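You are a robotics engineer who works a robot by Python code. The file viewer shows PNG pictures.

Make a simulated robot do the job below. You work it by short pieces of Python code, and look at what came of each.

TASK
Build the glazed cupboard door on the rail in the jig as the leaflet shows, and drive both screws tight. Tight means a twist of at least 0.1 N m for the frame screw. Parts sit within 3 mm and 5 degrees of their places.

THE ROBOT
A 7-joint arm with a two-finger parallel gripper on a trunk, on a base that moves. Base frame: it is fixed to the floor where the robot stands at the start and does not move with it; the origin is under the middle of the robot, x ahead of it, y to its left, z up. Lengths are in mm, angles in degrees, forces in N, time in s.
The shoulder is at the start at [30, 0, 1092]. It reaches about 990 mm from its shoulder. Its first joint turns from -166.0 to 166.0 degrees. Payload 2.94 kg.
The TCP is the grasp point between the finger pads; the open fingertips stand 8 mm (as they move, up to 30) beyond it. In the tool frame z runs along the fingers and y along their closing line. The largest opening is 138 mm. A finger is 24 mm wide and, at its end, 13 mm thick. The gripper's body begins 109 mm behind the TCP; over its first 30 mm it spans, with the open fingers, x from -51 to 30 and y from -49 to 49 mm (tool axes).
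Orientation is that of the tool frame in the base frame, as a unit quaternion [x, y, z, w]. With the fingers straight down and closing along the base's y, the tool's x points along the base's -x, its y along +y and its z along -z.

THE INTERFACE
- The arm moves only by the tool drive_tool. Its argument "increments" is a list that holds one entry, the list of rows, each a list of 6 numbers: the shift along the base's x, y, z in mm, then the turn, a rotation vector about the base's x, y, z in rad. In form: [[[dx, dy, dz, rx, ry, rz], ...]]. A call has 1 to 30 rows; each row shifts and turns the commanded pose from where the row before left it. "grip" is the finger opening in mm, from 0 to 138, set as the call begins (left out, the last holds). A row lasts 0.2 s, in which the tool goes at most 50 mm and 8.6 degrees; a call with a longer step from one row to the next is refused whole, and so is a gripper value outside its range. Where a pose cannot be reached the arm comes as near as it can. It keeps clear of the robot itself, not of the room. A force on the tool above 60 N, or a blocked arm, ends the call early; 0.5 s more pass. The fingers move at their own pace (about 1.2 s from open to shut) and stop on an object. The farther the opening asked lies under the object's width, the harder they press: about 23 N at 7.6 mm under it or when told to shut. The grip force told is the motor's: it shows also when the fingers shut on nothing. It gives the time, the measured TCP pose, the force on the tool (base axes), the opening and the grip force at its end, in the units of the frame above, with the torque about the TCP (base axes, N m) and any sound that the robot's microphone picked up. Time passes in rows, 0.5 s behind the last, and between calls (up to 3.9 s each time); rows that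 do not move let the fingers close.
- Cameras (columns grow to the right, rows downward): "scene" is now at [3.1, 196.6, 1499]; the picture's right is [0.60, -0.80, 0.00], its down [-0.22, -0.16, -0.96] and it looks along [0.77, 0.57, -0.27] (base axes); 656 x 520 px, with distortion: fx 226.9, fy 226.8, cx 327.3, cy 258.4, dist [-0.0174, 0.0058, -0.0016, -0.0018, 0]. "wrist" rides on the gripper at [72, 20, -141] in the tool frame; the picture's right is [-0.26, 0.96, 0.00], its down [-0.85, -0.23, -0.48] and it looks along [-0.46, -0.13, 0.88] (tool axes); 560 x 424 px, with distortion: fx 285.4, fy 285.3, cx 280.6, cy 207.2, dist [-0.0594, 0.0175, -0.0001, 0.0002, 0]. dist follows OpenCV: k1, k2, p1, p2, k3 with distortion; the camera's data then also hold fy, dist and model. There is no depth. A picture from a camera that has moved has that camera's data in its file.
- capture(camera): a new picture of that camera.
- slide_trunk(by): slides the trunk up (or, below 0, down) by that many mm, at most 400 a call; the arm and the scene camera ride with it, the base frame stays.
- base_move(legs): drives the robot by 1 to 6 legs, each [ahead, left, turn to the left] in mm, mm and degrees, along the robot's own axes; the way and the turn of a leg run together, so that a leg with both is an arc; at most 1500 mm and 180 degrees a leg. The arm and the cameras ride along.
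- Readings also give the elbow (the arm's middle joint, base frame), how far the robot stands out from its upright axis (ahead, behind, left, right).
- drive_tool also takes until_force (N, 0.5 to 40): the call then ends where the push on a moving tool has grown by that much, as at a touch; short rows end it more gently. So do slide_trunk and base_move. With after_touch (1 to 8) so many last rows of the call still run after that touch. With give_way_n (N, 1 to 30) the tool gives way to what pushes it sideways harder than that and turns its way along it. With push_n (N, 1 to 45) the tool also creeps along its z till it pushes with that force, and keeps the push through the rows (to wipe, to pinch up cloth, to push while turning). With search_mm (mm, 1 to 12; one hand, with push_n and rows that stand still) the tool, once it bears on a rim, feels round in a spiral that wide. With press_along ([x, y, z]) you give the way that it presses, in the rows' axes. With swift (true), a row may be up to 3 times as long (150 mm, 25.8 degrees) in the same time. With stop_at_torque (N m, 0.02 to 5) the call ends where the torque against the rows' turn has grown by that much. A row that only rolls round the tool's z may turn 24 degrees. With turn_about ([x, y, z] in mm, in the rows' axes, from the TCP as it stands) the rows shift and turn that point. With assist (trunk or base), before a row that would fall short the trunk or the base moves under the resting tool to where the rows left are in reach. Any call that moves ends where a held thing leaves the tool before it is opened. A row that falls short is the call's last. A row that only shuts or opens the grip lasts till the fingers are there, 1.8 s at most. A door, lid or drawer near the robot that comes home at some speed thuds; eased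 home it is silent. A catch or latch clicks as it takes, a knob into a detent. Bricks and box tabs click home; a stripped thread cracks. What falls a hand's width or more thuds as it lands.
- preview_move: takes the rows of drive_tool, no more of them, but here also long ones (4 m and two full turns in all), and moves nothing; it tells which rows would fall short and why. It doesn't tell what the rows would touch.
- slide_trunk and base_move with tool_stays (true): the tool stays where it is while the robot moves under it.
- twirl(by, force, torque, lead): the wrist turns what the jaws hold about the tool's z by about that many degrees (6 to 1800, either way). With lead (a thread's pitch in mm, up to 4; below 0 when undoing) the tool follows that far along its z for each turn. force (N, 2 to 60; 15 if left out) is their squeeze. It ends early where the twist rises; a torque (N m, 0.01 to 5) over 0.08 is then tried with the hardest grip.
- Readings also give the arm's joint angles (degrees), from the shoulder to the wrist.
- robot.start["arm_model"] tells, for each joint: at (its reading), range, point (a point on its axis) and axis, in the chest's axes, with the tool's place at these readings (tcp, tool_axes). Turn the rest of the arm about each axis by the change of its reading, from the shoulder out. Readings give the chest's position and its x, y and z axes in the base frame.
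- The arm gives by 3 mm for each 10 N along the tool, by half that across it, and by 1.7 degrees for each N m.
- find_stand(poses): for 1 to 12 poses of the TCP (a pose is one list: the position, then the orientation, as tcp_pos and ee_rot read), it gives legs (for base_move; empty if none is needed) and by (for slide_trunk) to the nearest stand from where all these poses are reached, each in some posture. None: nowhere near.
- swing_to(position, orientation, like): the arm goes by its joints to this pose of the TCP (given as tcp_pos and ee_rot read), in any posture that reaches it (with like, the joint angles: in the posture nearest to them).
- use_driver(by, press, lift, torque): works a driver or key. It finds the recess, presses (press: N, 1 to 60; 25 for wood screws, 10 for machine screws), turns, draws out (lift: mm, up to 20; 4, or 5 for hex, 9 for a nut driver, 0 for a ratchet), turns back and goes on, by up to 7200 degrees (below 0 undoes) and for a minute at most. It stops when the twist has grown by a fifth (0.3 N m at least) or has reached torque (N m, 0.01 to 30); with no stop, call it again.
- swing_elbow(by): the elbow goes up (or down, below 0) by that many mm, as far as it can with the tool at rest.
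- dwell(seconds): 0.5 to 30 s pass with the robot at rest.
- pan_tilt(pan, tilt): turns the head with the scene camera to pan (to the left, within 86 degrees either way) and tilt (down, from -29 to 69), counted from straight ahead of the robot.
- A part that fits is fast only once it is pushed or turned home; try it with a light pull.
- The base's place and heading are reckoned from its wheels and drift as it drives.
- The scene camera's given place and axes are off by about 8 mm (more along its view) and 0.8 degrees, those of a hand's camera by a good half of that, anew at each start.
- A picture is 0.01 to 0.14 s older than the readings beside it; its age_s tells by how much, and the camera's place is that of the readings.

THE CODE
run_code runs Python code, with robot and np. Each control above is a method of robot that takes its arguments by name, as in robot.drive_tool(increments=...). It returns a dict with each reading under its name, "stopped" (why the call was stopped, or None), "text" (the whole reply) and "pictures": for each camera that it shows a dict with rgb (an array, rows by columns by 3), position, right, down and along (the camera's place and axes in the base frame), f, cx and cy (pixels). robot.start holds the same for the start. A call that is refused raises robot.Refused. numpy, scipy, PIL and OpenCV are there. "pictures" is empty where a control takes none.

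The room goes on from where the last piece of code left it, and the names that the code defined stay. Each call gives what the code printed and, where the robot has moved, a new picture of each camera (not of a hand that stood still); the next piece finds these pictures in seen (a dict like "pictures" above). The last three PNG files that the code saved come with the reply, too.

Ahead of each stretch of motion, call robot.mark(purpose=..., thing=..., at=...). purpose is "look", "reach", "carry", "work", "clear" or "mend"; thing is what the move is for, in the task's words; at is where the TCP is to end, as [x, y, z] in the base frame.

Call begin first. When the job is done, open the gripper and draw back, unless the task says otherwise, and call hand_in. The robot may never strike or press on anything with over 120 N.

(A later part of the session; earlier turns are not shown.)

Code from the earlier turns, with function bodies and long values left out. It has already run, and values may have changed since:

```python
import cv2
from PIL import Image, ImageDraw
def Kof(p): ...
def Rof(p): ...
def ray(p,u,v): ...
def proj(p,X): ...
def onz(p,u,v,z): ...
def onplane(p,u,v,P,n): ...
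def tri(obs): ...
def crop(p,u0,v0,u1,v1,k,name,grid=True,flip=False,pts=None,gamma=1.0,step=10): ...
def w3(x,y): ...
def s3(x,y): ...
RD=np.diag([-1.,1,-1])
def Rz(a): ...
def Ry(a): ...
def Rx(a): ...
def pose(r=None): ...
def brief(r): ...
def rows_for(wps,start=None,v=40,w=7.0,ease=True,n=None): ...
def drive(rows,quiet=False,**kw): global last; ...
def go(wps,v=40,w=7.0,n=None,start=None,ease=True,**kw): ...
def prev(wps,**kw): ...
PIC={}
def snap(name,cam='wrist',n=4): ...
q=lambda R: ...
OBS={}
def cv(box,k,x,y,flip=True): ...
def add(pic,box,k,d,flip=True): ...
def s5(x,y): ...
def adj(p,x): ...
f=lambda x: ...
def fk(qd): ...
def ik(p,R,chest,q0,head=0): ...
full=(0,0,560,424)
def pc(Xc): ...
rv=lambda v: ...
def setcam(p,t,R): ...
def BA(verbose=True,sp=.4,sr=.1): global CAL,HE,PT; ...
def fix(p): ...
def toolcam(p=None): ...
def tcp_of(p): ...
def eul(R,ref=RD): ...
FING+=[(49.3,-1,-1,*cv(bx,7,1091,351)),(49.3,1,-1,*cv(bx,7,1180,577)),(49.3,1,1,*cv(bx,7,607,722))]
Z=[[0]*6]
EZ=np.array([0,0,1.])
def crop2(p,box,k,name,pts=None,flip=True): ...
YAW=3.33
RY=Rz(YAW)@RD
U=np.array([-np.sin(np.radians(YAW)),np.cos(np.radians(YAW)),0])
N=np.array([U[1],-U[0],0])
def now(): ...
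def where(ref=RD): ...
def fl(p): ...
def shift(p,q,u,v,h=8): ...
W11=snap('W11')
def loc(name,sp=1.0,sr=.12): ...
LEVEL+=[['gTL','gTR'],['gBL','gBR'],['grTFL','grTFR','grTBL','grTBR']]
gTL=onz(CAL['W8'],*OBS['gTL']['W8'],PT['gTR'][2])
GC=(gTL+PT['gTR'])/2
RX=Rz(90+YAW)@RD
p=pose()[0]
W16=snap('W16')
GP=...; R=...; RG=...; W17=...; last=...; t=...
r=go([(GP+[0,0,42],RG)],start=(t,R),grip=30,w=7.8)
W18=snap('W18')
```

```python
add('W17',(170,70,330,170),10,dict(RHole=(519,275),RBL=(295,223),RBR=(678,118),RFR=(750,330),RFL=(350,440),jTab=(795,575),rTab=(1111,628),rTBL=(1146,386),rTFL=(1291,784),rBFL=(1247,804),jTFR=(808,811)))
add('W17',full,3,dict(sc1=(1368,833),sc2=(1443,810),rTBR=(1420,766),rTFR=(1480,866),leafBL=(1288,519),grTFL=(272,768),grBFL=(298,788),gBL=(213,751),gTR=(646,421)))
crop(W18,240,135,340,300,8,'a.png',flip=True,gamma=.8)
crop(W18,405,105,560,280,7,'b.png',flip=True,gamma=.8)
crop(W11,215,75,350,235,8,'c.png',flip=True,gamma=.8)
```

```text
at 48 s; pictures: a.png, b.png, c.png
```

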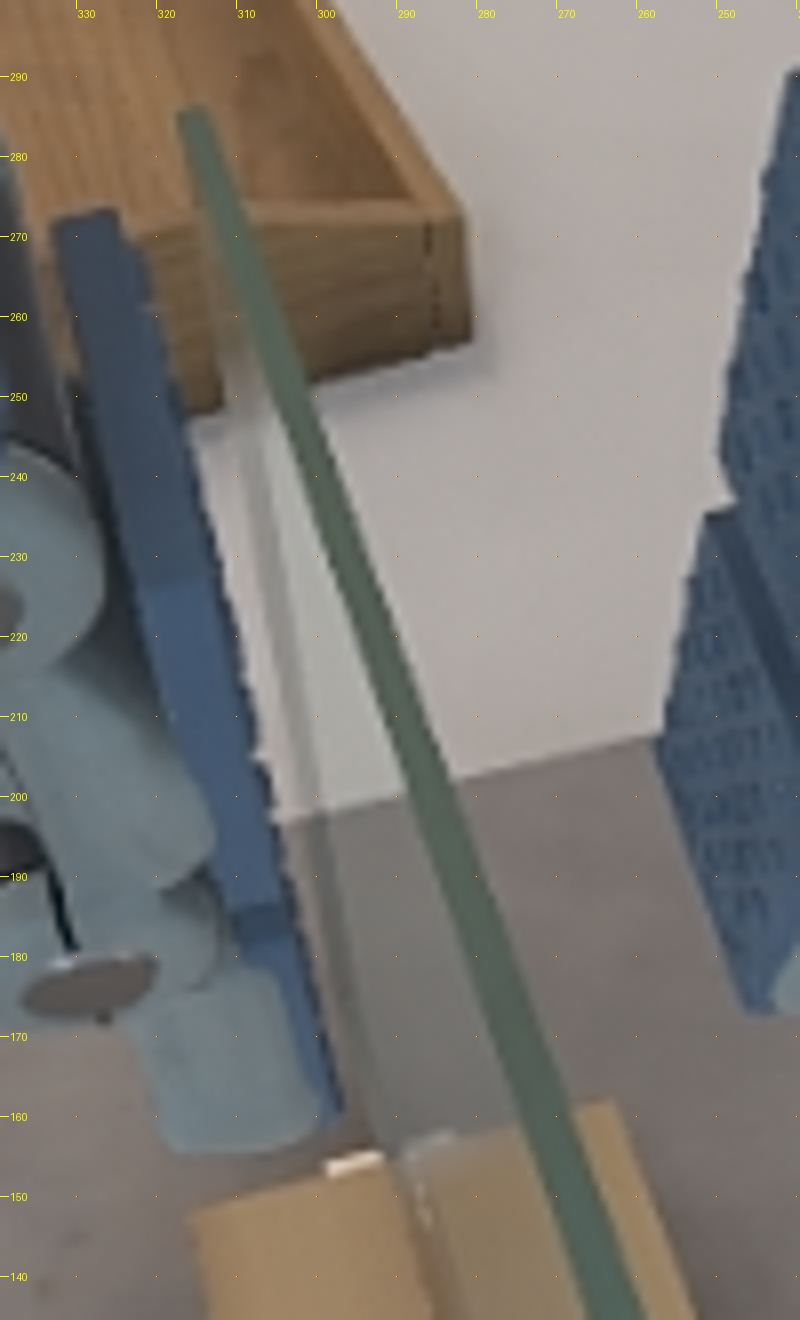

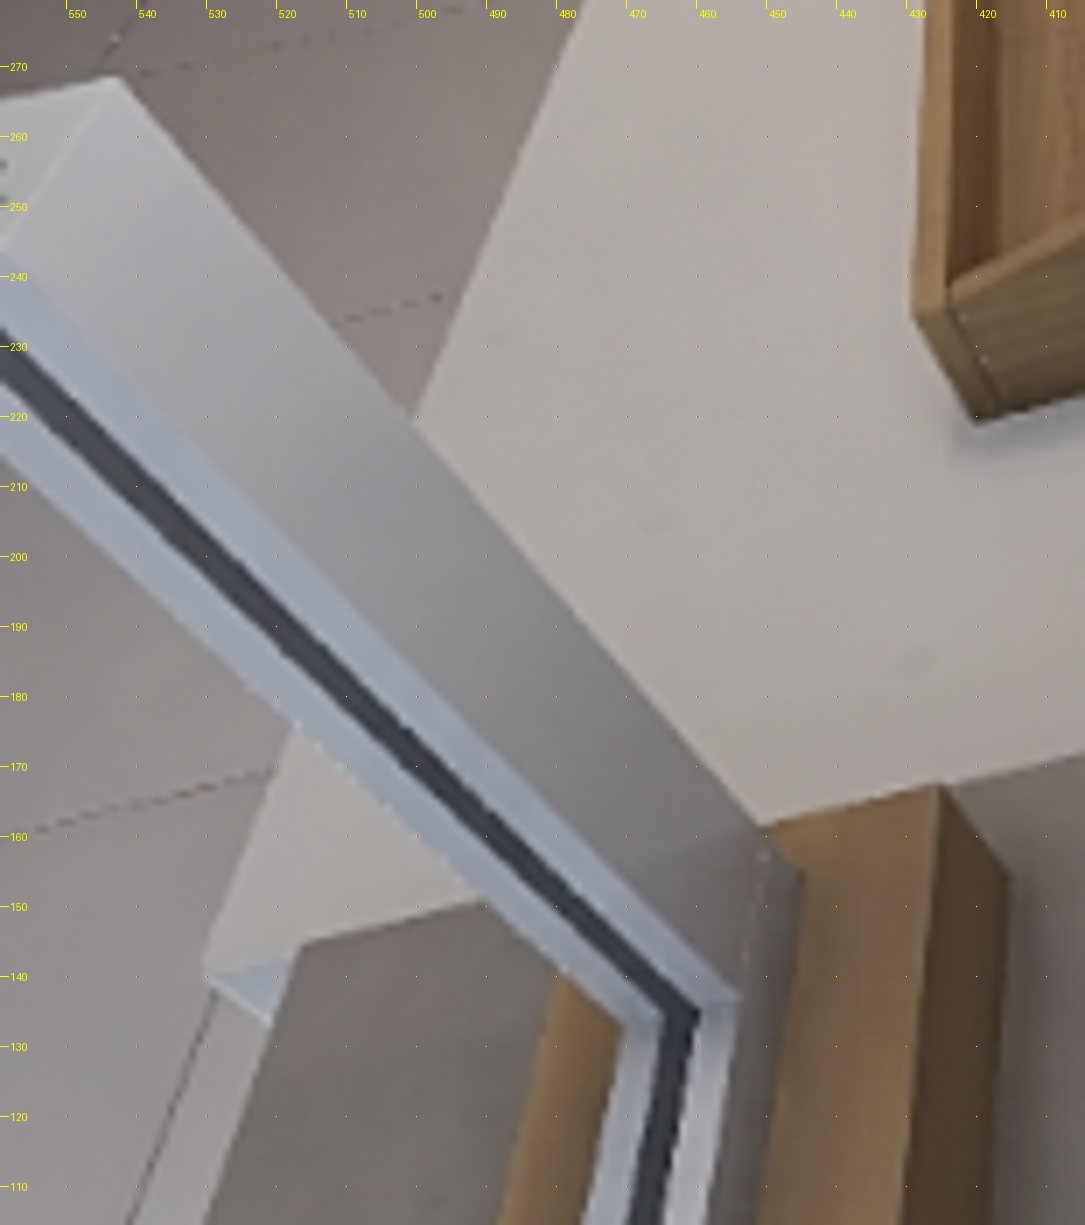

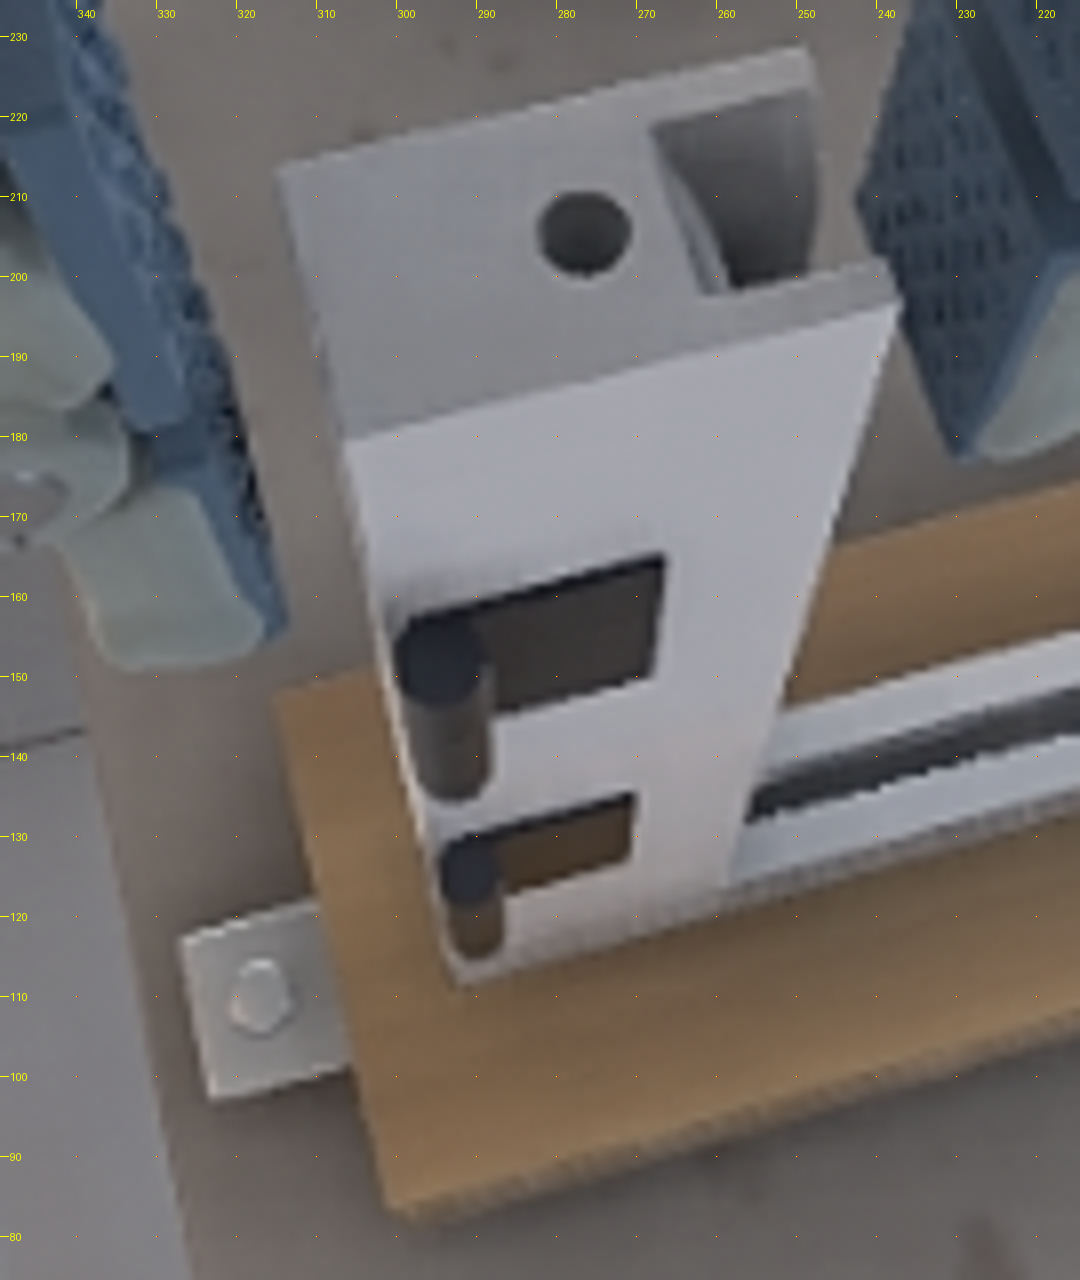

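```python
a18=(240,135,340,300)
add('W18',a18,8,dict(gTL=(190,109),grTFL=(186,1213),grTBL=(613,1099)))
add('W18',(405,105,560,280),7,dict(LBL=(118,76),jTBL=(941,784),LinF=(624,1025)))
add('W11',(215,75,350,235),8,dict(LHole=(584,233),LBL=(277,169),LBR=(804,44),LFR=(905,309),LFL=(346,446),jTBL=(269,695),jTFL=(389,1212),jTabL=(260,997),LinF=(727,882)))
FING+=[(30.3,-1,-1,*cv(a18,8,653,742)),(30.3,1,-1,*cv(a18,8,747,1012)),(30.3,1,1,*cv(a18,8,345,1115))]
OBS['RHole']['W16']=None
def blob(p,u,v,h=8):
    u,v=int(round(u)),int(round(v));a=p['rgb'][v-h:v+h+1,u-h:u+h+1].astype(float).mean(2)
    bg=np.median(np.r_[a[0],a[-1],a[:,0],a[:,-1]]);mn=np.percentile(a[a<(bg+a.min())/2],70);w=np.clip((bg-a)/(bg-mn),0,1);w[w<.25]=0
    from scipy import ndimage as ni
    lab,_=ni.label(w>0);w[lab!=lab[np.unravel_index(np.argmin(ni.gaussian_filter(a,1)+np.hypot(*np.mgrid[-h:h+1,-h:h+1])*4),a.shape)]]=0
    yy,xx=np.mgrid[-h:h+1,-h:h+1];return (u+(w*xx).sum()/w.sum(),v+(w*yy).sum()/w.sum())
OBS['RHole']['W16']=blob(W16,277,210,8);print(OBS['RHole'])
LEVEL+=[['RHole','LBL']];LEVEL[5]+=['LinF']
BA(True,sp=1.0,sr=.12)
for n in ['gTL','gTR','gBR','gBL','RHole','LBL','LinF','railFR','railBR','railFL','rBFL']: print(n,PT[n])
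zs=PT['LBL'][2];print('LHole',onz(CAL['W11'],*OBS['LHole']['W11'],zs))
C=CAL['W18'];t,R=tcp_of(C);print(t,eul(R,RG))
zg=PT['gTL'][2]
E=np.array([onz(C,*cv(a18,8,*a),zg) for a in [(190,109),(430,785),(617,1319)]]+[onz(C,*cv(full,3,1035,1271),zg)]);print(E,E@N)
```

```text
{'W17': (277.6, 142.0), 'W16': (np.float64(279.51773791328134), np.float64(210.80528517416138))}
he [ 1.93 -0.92 10.14 -0.63  0.12 -0.08] sd [0.24 1.47 2.02 0.13 0.07 0.07] g [[ 1.99  3.5  -0.32]] fw 11.64 {30.3: [0.1, 24.4], 49.3: [0.1, 24.6], 63.7: [0.0, 24.0], 138: [-0.4, 4.0]} rms 0.22
{('grBFL', 'W17'): [-1.2, 0.3]}
W0 [-0.25  0.55 -0.47  0.09 -0.08 -0.01]
W1 [ 0.31 -0.44  0.1   0.    0.03 -0.01]
W11 [-0.22 -0.59 -0.32 -0.02  0.01 -0.04]
W12 [-0.58 -0.41  0.47  0.01  0.02 -0.03]
W14 [-0.86 -0.46  0.59 -0.05  0.08 -0.02]
W16 [ 0.39  0.34  0.18  0.01 -0.02  0.01]
W17 [-0.64  0.21 -0.39  0.03  0.12 -0.01]
W18 [ 0.59  0.25 -0.02  0.01  0.02 -0.06]
W2 [-0.05  0.09  0.44  0.04  0.04 -0.02]
W3 [ 0.56  0.98 -0.27 -0.01 -0.06  0.01]
W4 [ 0.61 -0.11 -0.57  0.   -0.07  0.  ]
W6 [ 0.13 -0.04 -0.16 -0.01 -0.03  0.01]
W7 [-0.75  0.33  0.26 -0.02  0.06  0.03]
W8 [-0.09  0.66  0.09  0.03 -0.03  0.19]
W9 [ 0.83 -1.56  0.08 -0.11 -0.07 -0.04]
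gTL [734.72 775.69 992.19]
gTR [754.09 474.21 992.09]
gBR [752.35 473.6  810.13]
gBL [733.25 773.81 810.09]
RHole [ 545.45  429.24 1017.47]
LBL [ 533.77  771.51 1017.48]
LinF [517.15 733.97 849.87]
railFR [535.8  411.17 849.86]
railBR [555.84 412.36 849.66]
railFL [514.47 770.54 849.77]
rBFL [501.57 323.86 802.63]
LHole [ 525.23  753.23 1017.48]
[ 743.61  621.1  1030.85] [-0.1  -0.19 -0.41]
[[734.65 775.58 992.19]
 [741.98 656.14 992.19]
 [745.14 601.32 992.19]
 [749.28 533.54 992.19]] [778.46 778.84 778.81 779.01]
at 48 s; pictures: none, as the robot has not moved
```

```python
GC=np.array([743.7,624.5,992.1]);GP=GC-U*2.6-EZ*4
r=go([(GP+[0,0,28],RG),(GP,RG)],start=(t,R),v=16,grip=20)
W19=snap('W19',n=2);where(RG)
r=drive(Z,grip=0)
W20=snap('W20');where(RG)
crop(W20,200,0,360,330,4,'a.png',flip=True,gamma=.8)
crop(W16,230,170,330,240,10,'b.png',flip=True,gamma=.8,pts=[OBS['RHole']['W16']])
```

```text
{'time': 48.9, 'tcp_pos': [743.9, 623.4, 986.9], 'ee_rot': [0.722, -0.679, -0.097, -0.092], 'wrist_force': [-0.1, 0.3, 0.8], 'torque': [-0.01, 0.01, 0.03], 'grip_width': 20.4, 'grasp_force': 0.0, 'joint angles': [-2.7, 86.6, 88.9, 47.8, -76.2, 80.2, -43.9], 'stopped': None}
  > joints allow a turn about the tool's z of: [220.0, -120.0]
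cam tcp [743.8  623.06 986.82] [ 0.36 -0.1   0.26]
{'time': 49.7, 'tcp_pos': [743.9, 623.3, 986.9], 'ee_rot': [0.722, -0.679, -0.097, -0.092], 'wrist_force': [0.0, -0.6, -1.4], 'torque': [-0.02, 0.02, 0.01], 'grip_width': 4.0, 'grasp_force': 21.1, 'joint angles': [-2.6, 86.6, 88.8, 47.9, -76.2, 80.2, -43.8], 'stopped': None}
  > mean force: [0.28, -0.2, -0.02]
  > joints allow a turn about the tool's z of: [220.0, -120.0]
cam tcp [743.88 622.96 986.82] [ 0.36 -0.12  0.24]
at 50 s; pictures: scene, wrist, a.png, b.png
```

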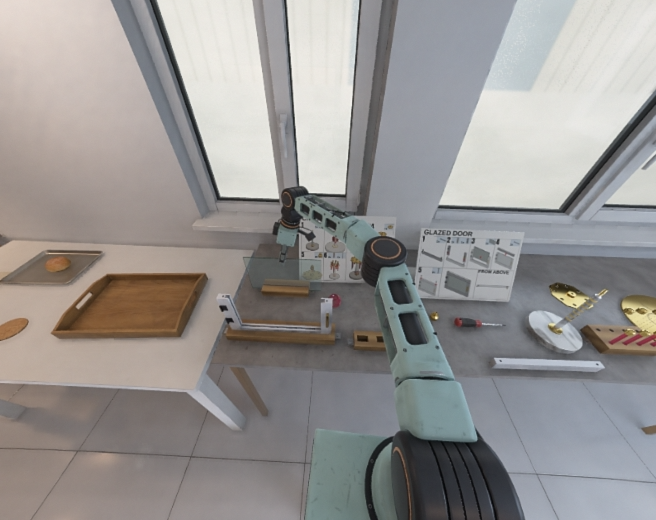

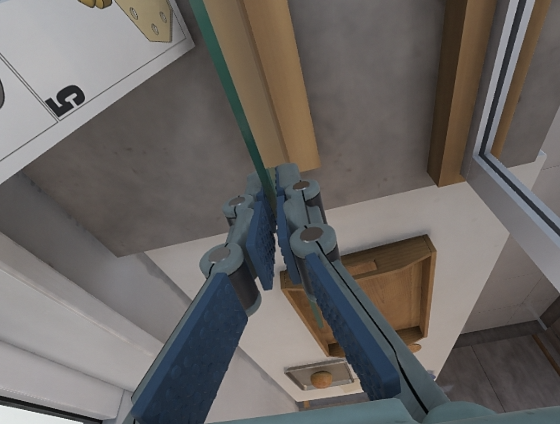

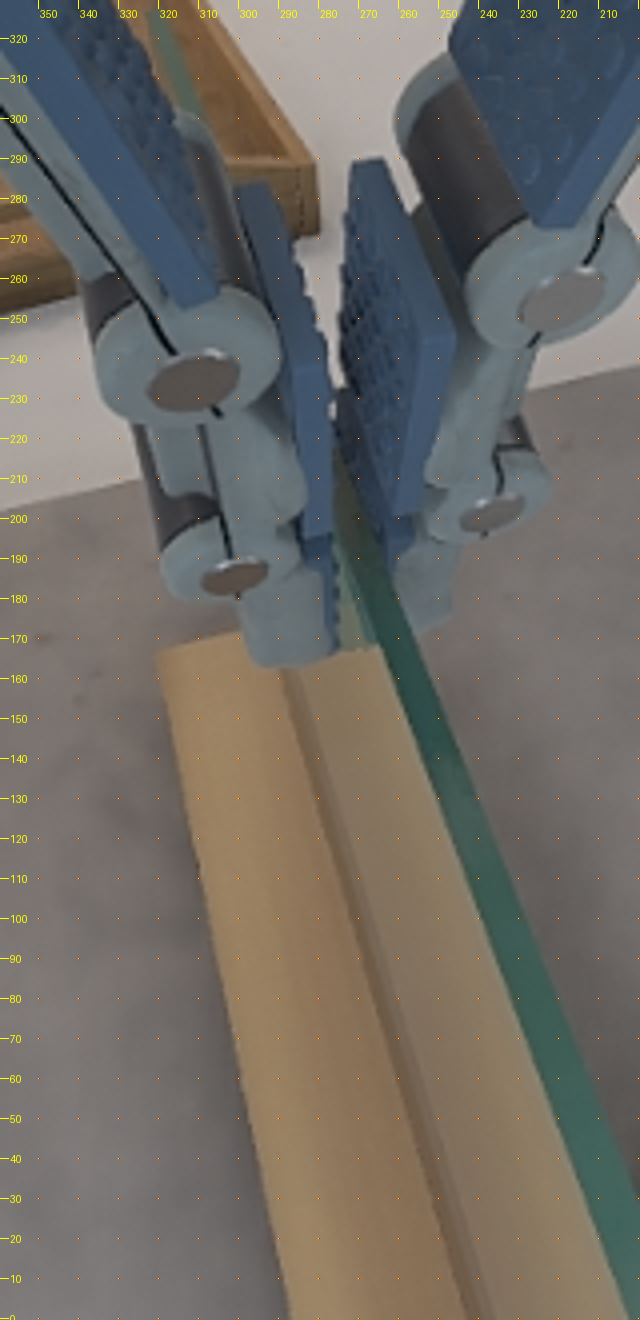

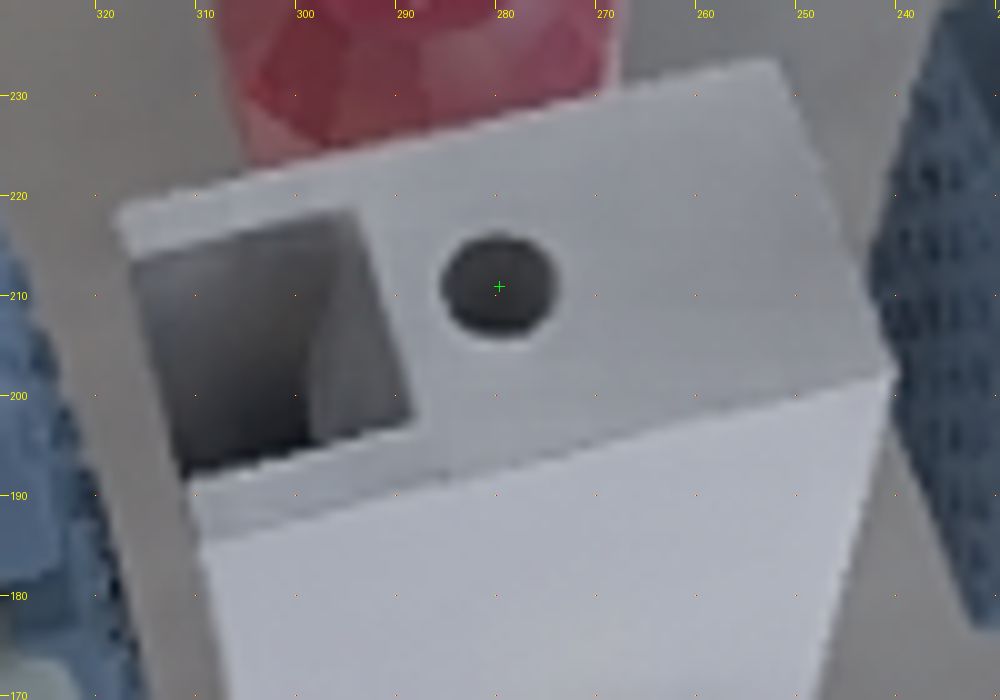

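```python
def track(name,ref,names=None,h=7,mn=.9,show=True):
    p=CAL.get(name) or fix(PIC[name]);a=CAL[ref];out={}
    A=cv2.GaussianBlur(a['rgb'].astype(np.float32),(0,0),.6);B=cv2.GaussianBlur(p['rgb'].astype(np.float32),(0,0),.6);k=4;m=4
    for n in names or [n for n in OBS if ref in OBS[n] and n in PT]:
        X=onz(a,*OBS[n][ref],PT[n][2]);u,v=proj(p,X)[0]
        if not(h+m<u<560-h-m and h+m<v<424-h-m): continue
        Q=X+np.array([[8,8,0],[-8,8,0],[-8,-8,0],[8,-8,0]]);H=cv2.getPerspectiveTransform(np.float32(proj(p,Q)),np.float32(proj(a,Q)))
        g=np.arange(-h*k,h*k+1)/k;gx,gy=np.meshgrid(u+g,v+g);w=cv2.perspectiveTransform(np.dstack([gx,gy]),H).astype(np.float32)
        T=cv2.remap(A,w[...,0],w[...,1],cv2.INTER_CUBIC)
        g=np.arange(-(h+m)*k,(h+m)*k+1)/k;gx,gy=np.meshgrid(u+g,v+g);I=cv2.remap(B,gx.astype(np.float32),gy.astype(np.float32),cv2.INTER_CUBIC)
        S=cv2.matchTemplate(I,T,cv2.TM_CCOEFF_NORMED);_,sc,_,l=cv2.minMaxLoc(S);d=np.array(l)/k-m
        ok=sc>mn and np.abs(d).max()<m-.2;out[n]=(d.tolist(),round(sc,2),ok)
        if ok: OBS[n][name]=(u+d[0],v+d[1])
    if show: print(name,{n:o[:2] for n,o in out.items() if o[2]},'lost',[n for n,o in out.items() if not o[2]])
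track('W20','W18',['grTFL','jTBL','LinF']);C=loc('W20');tG,RGm=tcp_of(C);print(tG,eul(RGm,RG))
GL={n:RGm.T@(X-tG) for n,X in dict(TL=GC+U*150.7,TR=GC-U*150.7,BL=GC+U*150.7-EZ*182,BR=GC-U*150.7-EZ*182).items()};print(GL)
LH=onz(CAL['W11'],*OBS['LHole']['W11'],zs);RH=PT['RHole'];DC=(LH+RH)/2
dxy=np.r_[(DC-GC)[:2],0];print(DC,dxy)
robot.mark(purpose="carry",thing="glass pane",at=fl(tG+dxy+[0,0,32]))
r=drive([[0,0,5,0,0,0],[0,0,12,0,0,0],[0,0,18,0,0,0]]+rows_for([(tG+dxy*.28+[0,0,170],RG),(tG+dxy*.6+[0,0,228],RG),(tG+dxy*.93+[0,0,230],RG),(tG+dxy+[0,0,219],RG)],start=(tG+[0,0,35],RG),v=26))
W21=snap('W21',n=6);where(RG)
crop(W21,0,0,560,424,3,'w.png',grid=False,flip=True,gamma=.8)
crop(W21,230,130,370,260,9,'a.png',flip=True,gamma=.8,pts=np.r_[proj(fix(W21),[LH,PT['LBL'],PT['LinF'],PT['jTBL']]),proj(toolcam(),[GL['BL']])])
```

```text
W20 {'grTFL': ([-0.25, 0.25], 0.98), 'jTBL': ([-0.25, -0.5], 0.95), 'LinF': ([-0.75, 0.0], 0.99)} lost []
loc [ 0.04 -0.53  0.48  0.02  0.04 -0.02] {'grTFL': [-0.1, -0.2], 'jTBL': [-0.1, 0.6], 'LinF': [0.1, -0.2]}
[743.87 622.46 987.33] [ 0.38 -0.07  0.22]
{'TL': array([-148.54,   -0.55,   35.89]), 'TR': array([142.07,   0.61, -44.01]), 'BL': array([-100.3 ,   -0.24,  211.38]), 'BR': array([190.32,   0.92, 131.48])}
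[ 535.34  591.23 1017.47] [-208.36  -33.27    0.  ]
{'time': 53.6, 'tcp_pos': [535.5, 590.9, 1206.4], 'ee_rot': [0.722, -0.679, -0.096, -0.092], 'wrist_force': [-0.7, -0.3, -5.4], 'torque': [-0.01, -0.01, -0.02], 'grip_width': 4.0, 'grasp_force': 21.6, 'joint angles': [16.9, 66.5, 106.5, 92.6, -62.1, 89.0, -11.0], 'stopped': None}
  > joints allow a turn about the tool's z of: [220.0, -160.0]
cam tcp [ 534.12  589.35 1207.11] [ 0.36 -0.06  0.21]
at 54 s; pictures: scene, wrist, w.png, a.png
```

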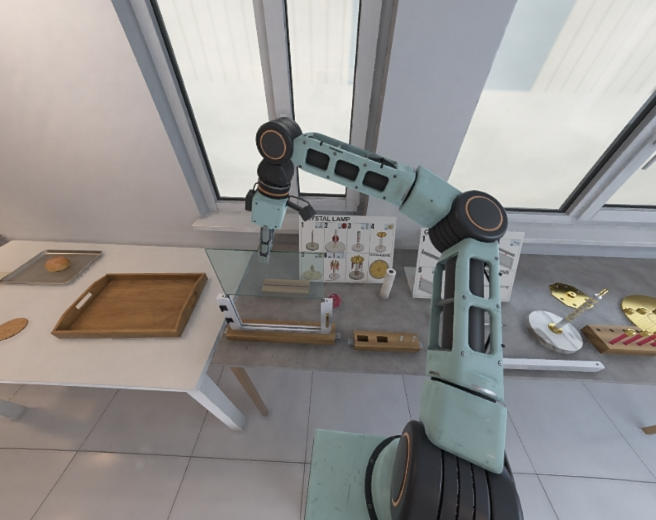

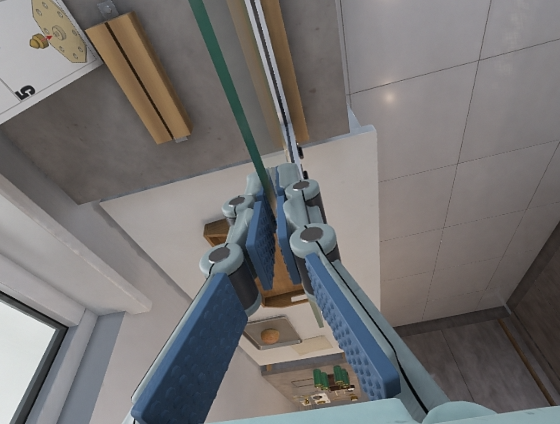

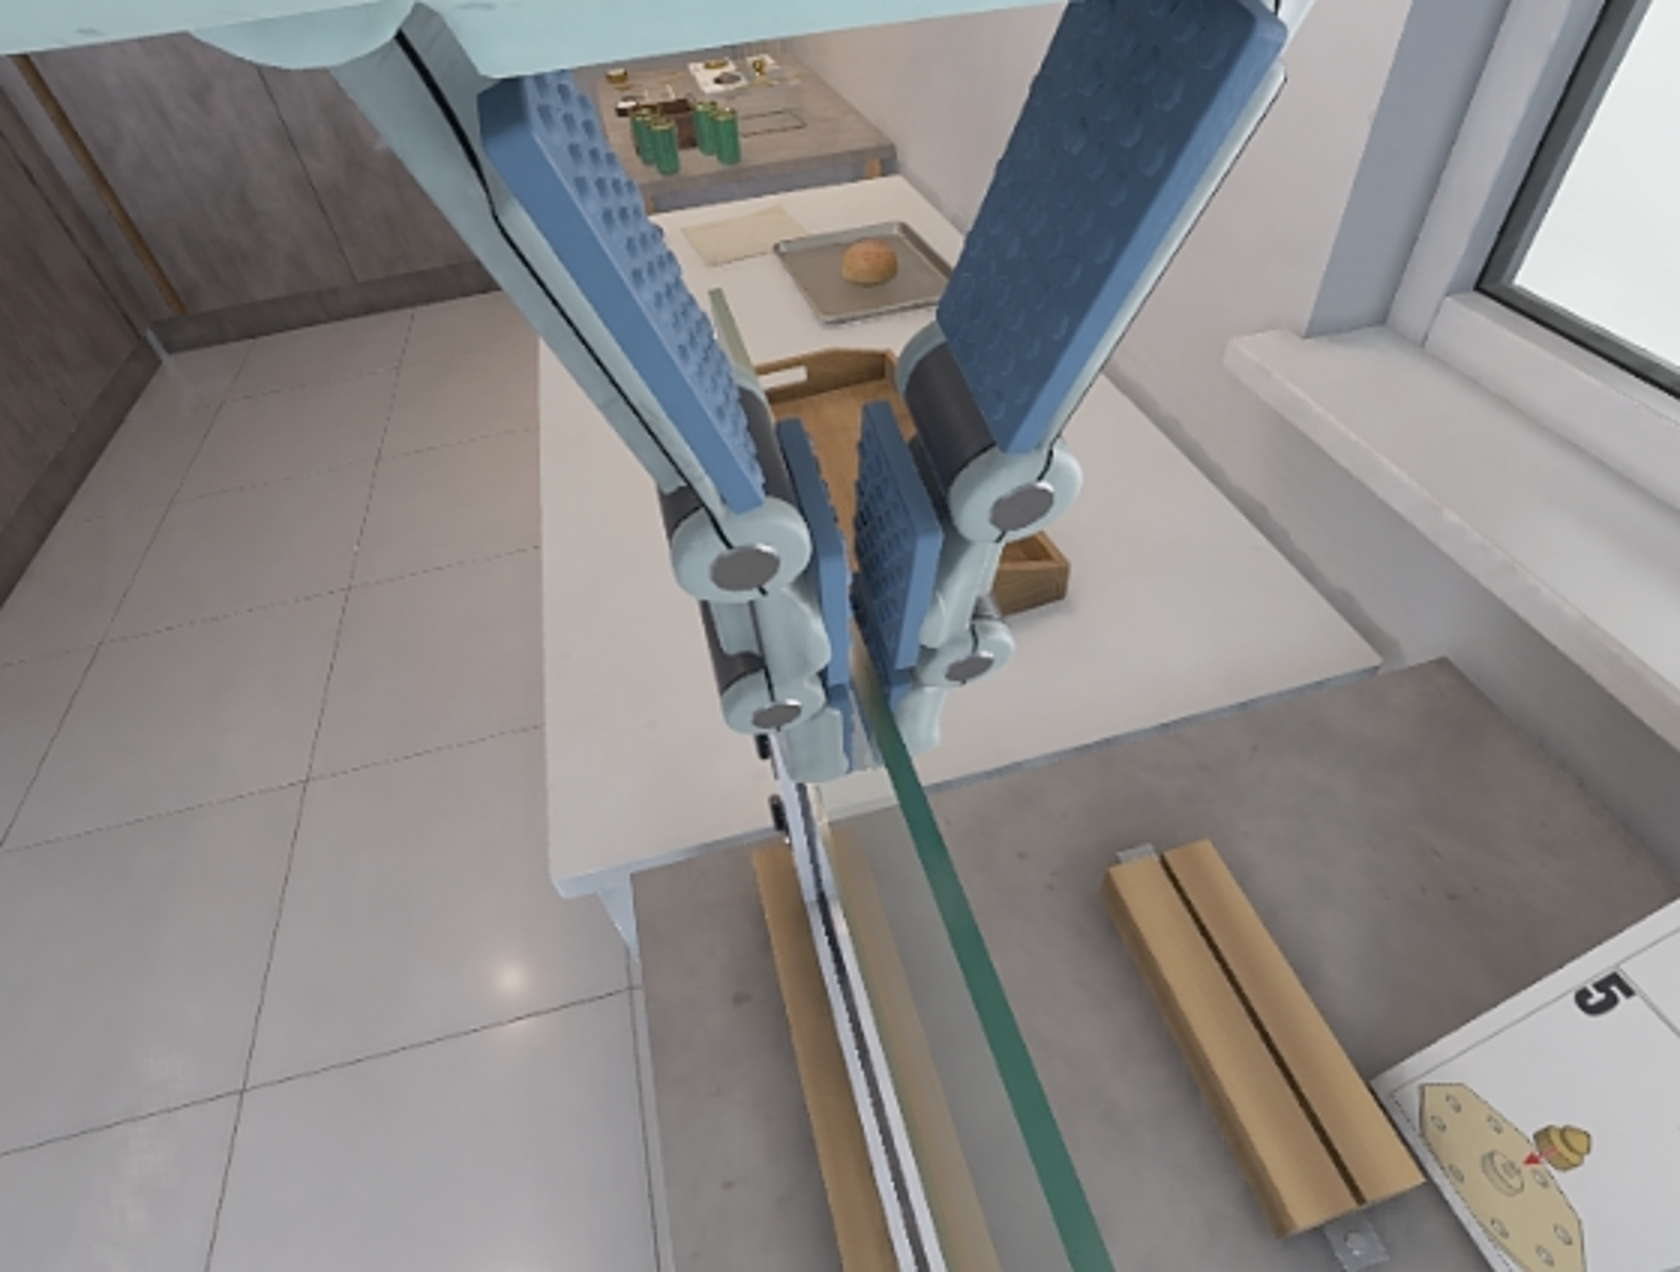

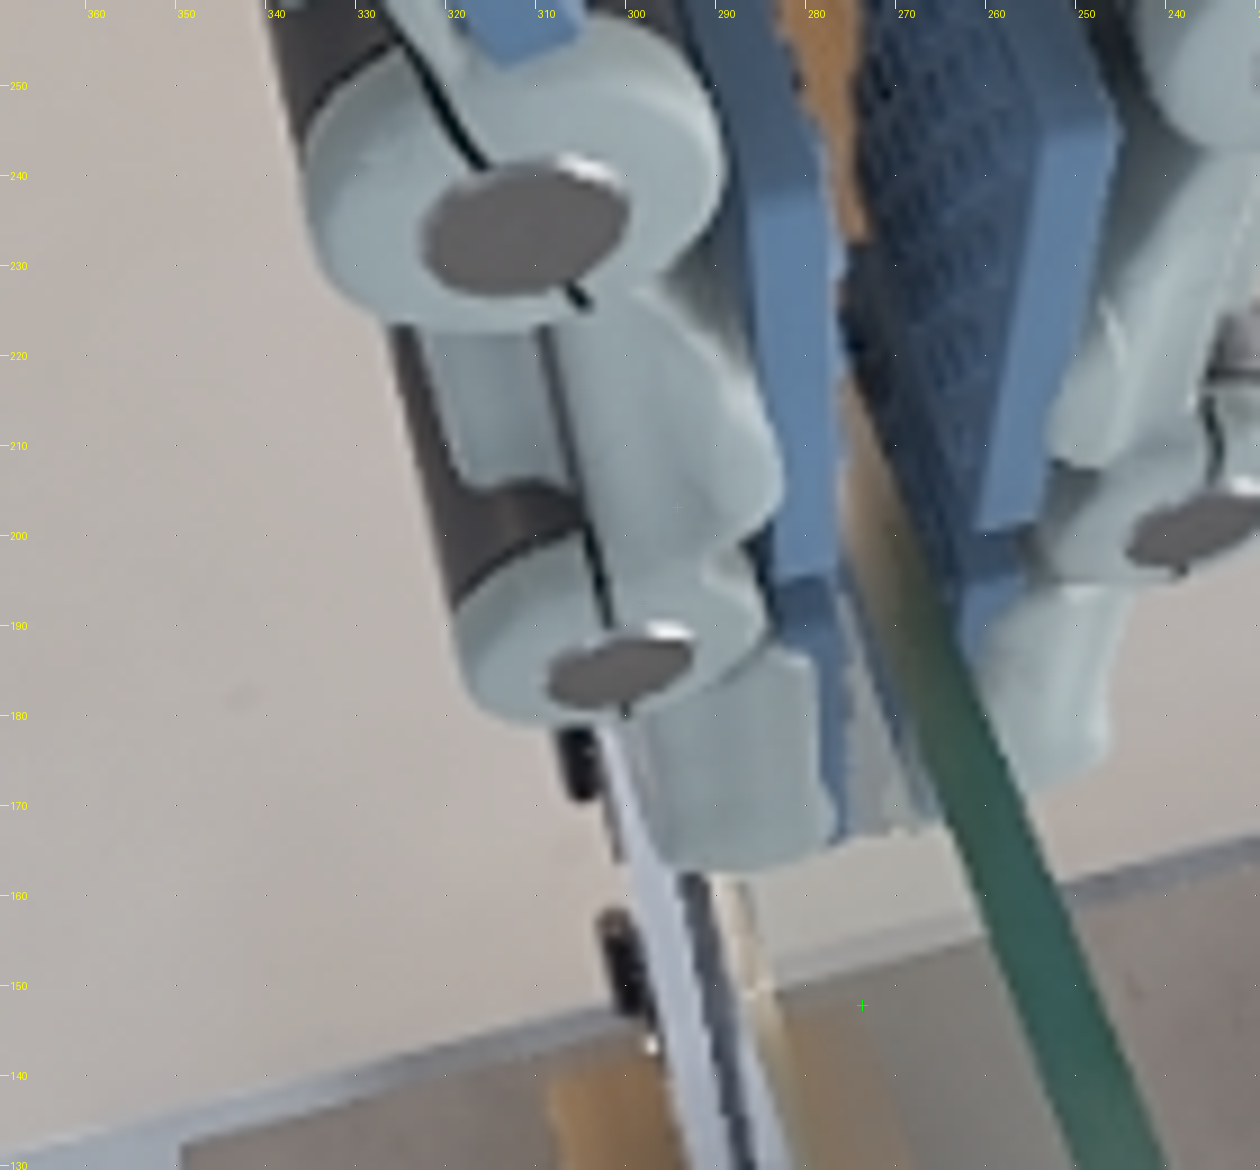

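```python
crop(W21,70,0,330,165,7,'a.png',flip=True,gamma=.8,pts=proj(fix(W21),[PT[n] for n in ['grTFL','grTFR','grTBL','grTBR','jTFL','LinF']]))
crop(W20,300,295,340,340,14,'b.png',flip=True,gamma=.7,pts=proj(toolcam(),[GL['TL']]));crop(W21,300,295,340,340,14,'c.png',flip=True,gamma=.7,pts=proj(toolcam(),[GL['TL']]))
def side(*fs,out='d.png'):
    ims=[Image.open(f).copy() for f in fs];W=sum(i.width for i in ims);o=Image.new('RGB',(W,max(i.height for i in ims)));x=0
    for i in ims:o.paste(i,(x,0));x+=i.width
    import os
    for f in fs: os.remove(f)
    o.save(out)
side('b.png','c.png')
S5=snap('S5','scene',n=8);crop(S5,190,230,360,350,9,'s.png')
```

```text
at 54 s; pictures: a.png, d.png, s.png
```

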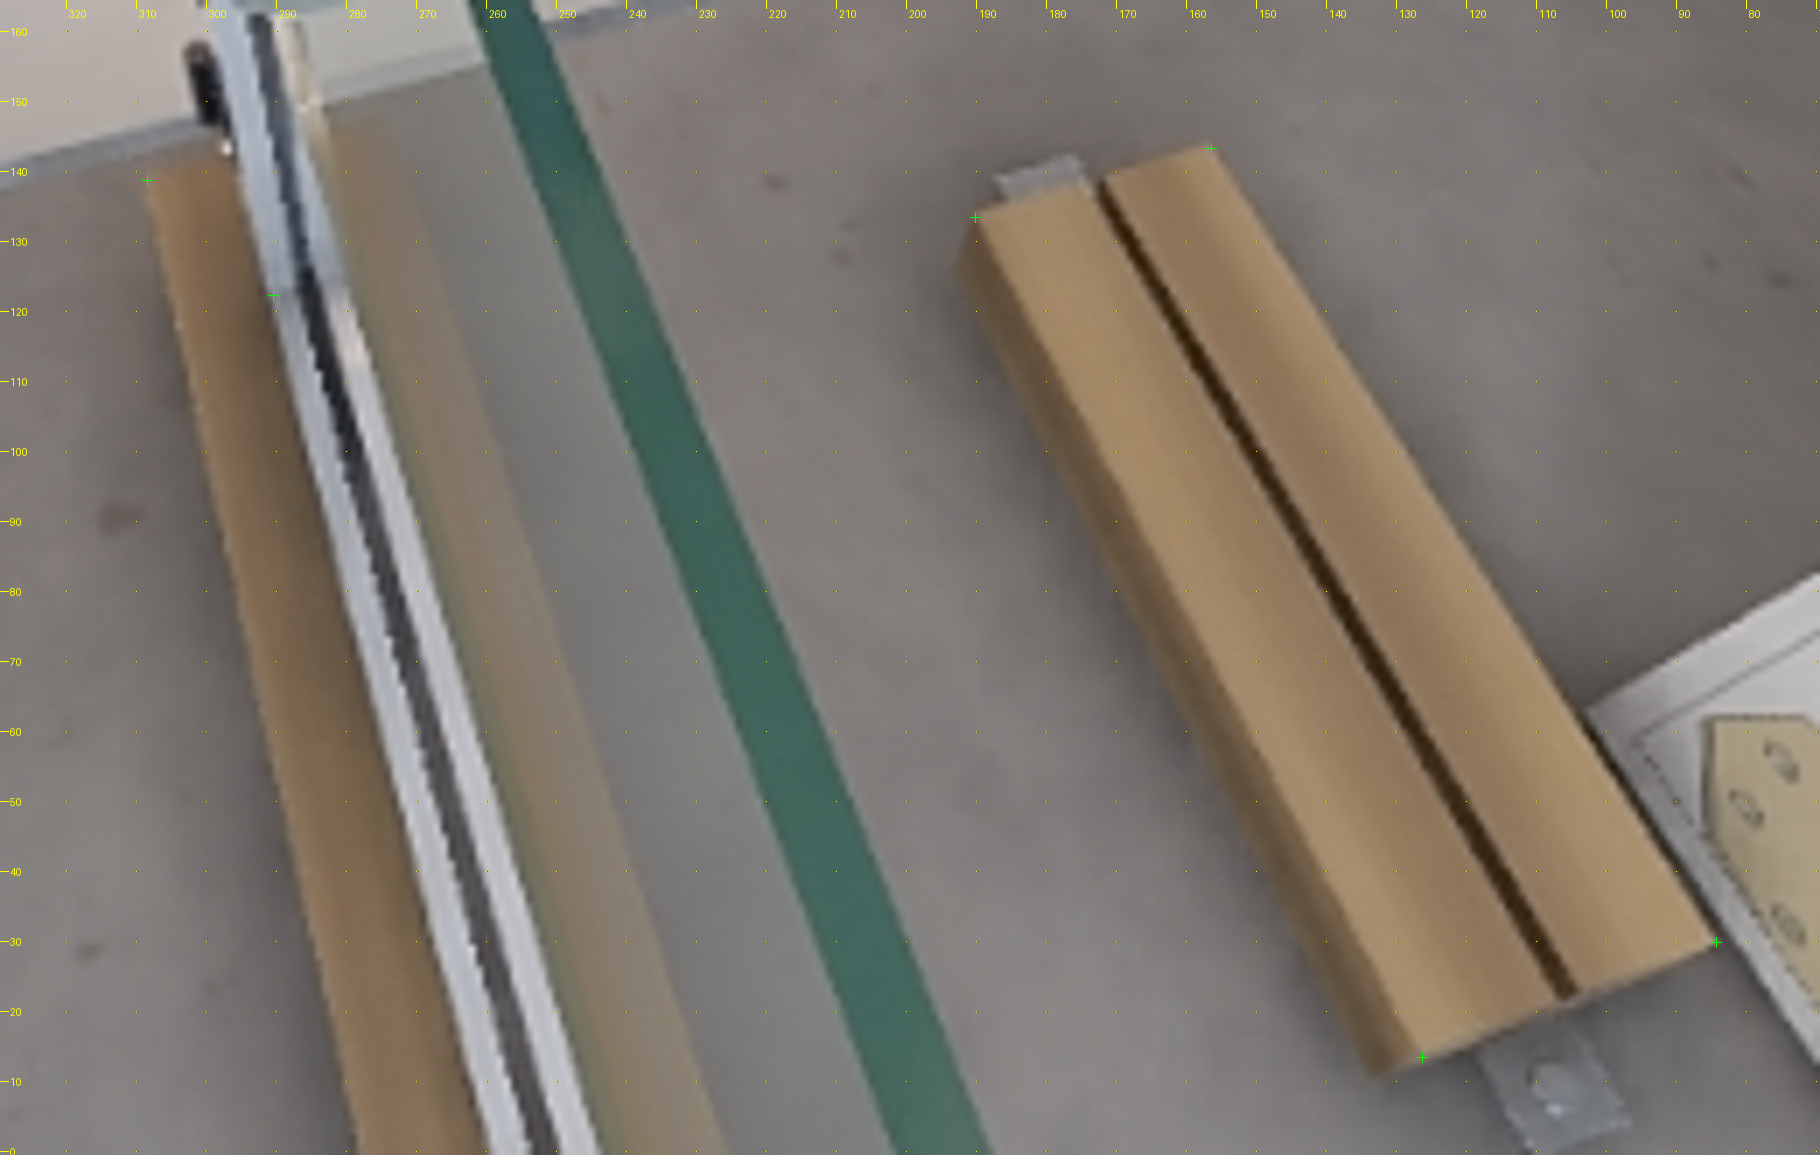

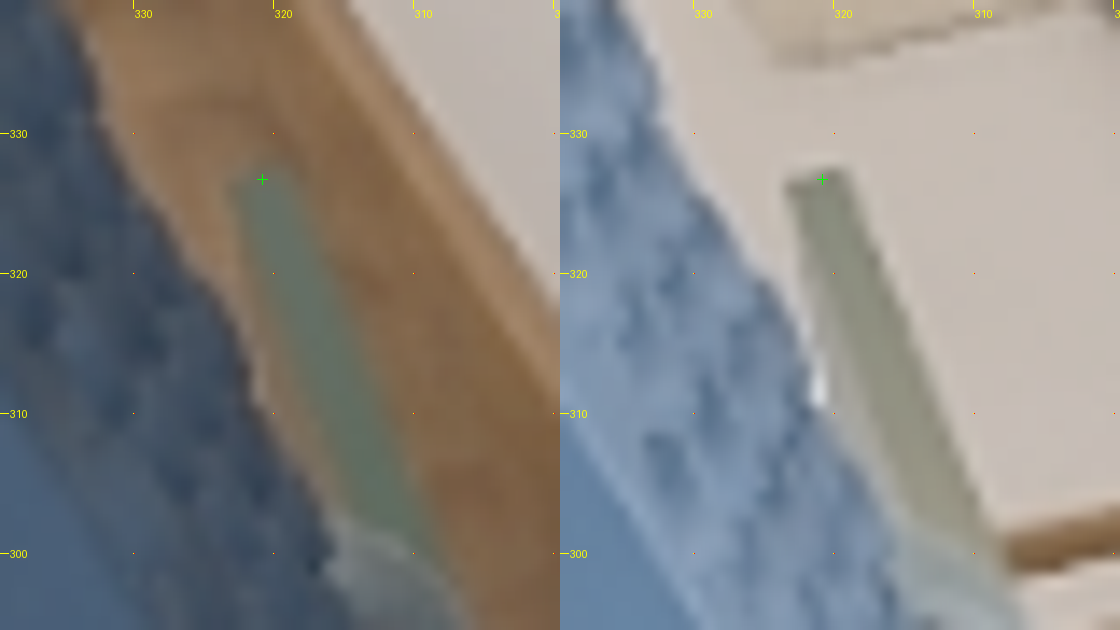

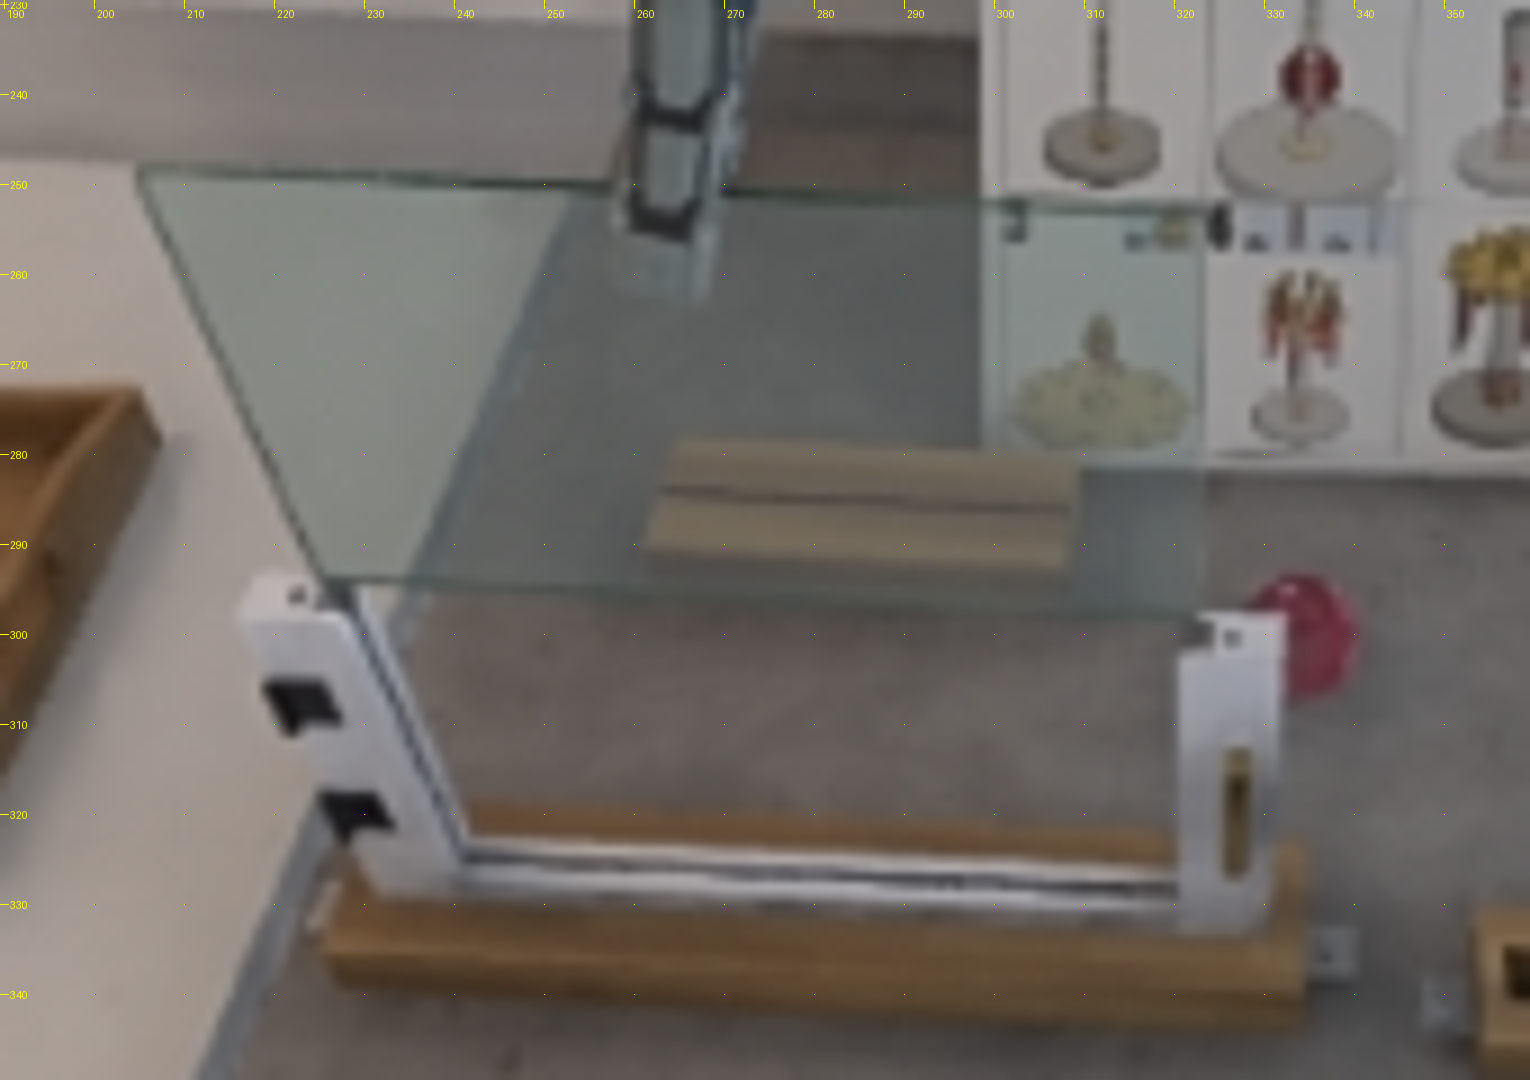

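```python
add('W21',(70,0,330,165),7,dict(grTFL=(975,217),grTBL=(1209,143),grTFR=(1421,1063),grTBR=(1716,940),jTFL=(141,176)))
C=loc('W21');t,R=tcp_of(C);print(t,eul(R,RG))
for n in GL: GL[n][1]*=.3
B={n:t+R@v for n,v in GL.items()};print(B);bm=(B['BL']+B['BR'])/2;tm=(B['TL']+B['TR'])/2;print(bm-DC,tm-DC, 'yaw',np.degrees(np.arctan2(-(B['BL']-B['BR'])[0],(B['BL']-B['BR'])[1])))
c=(DC-bm)*[1,1,0]
if np.linalg.norm(c)<3:
    rows=[[c[0],c[1],-6,0,0,0]]+[[0,0,-4.5,0,0,0]]*8
    r=drive([list(map(float,x)) for x in rows],until_force=5)
    where(RG)
```

```text
loc [ 0.54  0.35 -1.42 -0.04 -0.03 -0.01] {'grTFR': [0.0, 0.7], 'grTBR': [0.1, -0.3], 'grTFL': [0.2, 0.3], 'jTFL': [-0.3, -0.4], 'grTBL': [-0.1, -0.4]}
[ 534.74  589.63 1205.63] [ 0.32 -0.1   0.2 ]
{'TL': array([ 525.5 ,  742.1 , 1210.24]), 'TR': array([ 543.7 ,  441.25, 1210.57]), 'BL': array([ 525.79,  741.92, 1028.24]), 'BR': array([ 543.99,  441.07, 1028.57])}
[-0.45  0.26 10.93] [ -0.74   0.44 192.93] yaw 3.462567703253455
{'time': 55.8, 'tcp_pos': [536.1, 589.6, 1163.6], 'ee_rot': [0.721, -0.68, -0.097, -0.092], 'wrist_force': [-0.3, 0.4, -5.2], 'torque': [0.0, 0.02, 0.01], 'grip_width': 4.0, 'grasp_force': 21.3, 'joint angles': [18.0, 69.5, 103.7, 96.9, -65.0, 85.1, -10.0], 'stopped': None}
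  > joints allow a turn about the tool's z of: [230.0, -160.0]
cam tcp [ 535.47  589.13 1163.37] [0.45 0.03 0.13]
at 56 s; pictures: scene, wrist
```

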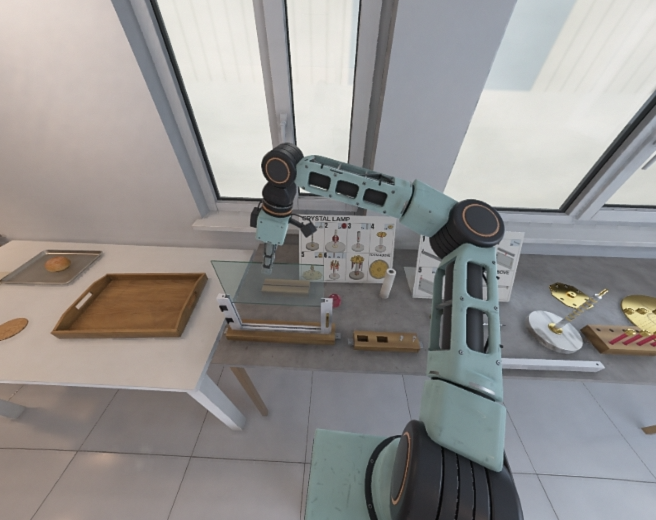

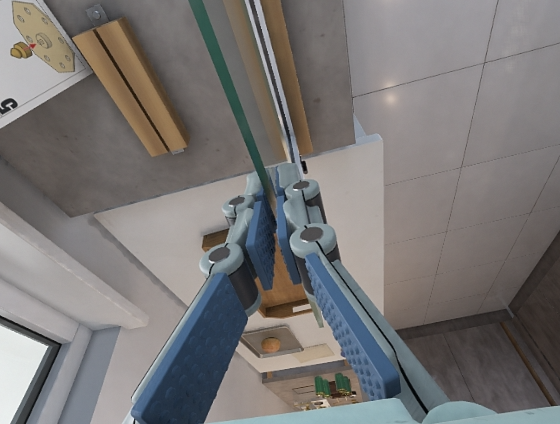

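```python
r=drive([[0,0,-10,0,0,0]]*13+[[0,0,-4,0,0,0]]*2+[[0,0,-2,0,0,0]]*9,until_force=10)
t,R=where(RG);W22=snap('W22');print({n:t+R@v for n,v in GL.items()})
S6=snap('S6','scene',n=8);crop(S6,190,250,360,350,9,'s.png')
crop(W22,230,130,390,380,5,'a.png',flip=True,gamma=.8)
```

```text
{'time': 63.4, 'tcp_pos': [535.3, 589.7, 1020.1], 'ee_rot': [0.722, -0.679, -0.096, -0.092], 'wrist_force': [-0.2, -0.3, -2.1], 'torque': [-0.01, 0.0, 0.0], 'grip_width': 4.0, 'grasp_force': 21.1, 'joint angles': [19.0, 78.9, 90.9, 105.8, -77.2, 72.6, -7.2], 'stopped': "stopped in row 22: the force on the tool changed by as much as was asked; the commanded pose now lies on the row's line, as far along as the tool got"}
  > joints allow a turn about the tool's z of: [270.0, -160.0]
  > stopped in row 22: the force on the tool changed by as much as was asked; the commanded pose now lies on the row's line, as far along as the tool got
cam tcp [ 535.59  588.66 1018.38] [0.35 0.05 0.26]
{'TL': array([ 526.19,  741.11, 1023.11]), 'TR': array([ 544.71,  440.28, 1023.19]), 'BL': array([526.  , 741.05, 841.11]), 'BR': array([544.52, 440.22, 841.19])}
at 63 s; pictures: scene, wrist, s.png, a.png
```

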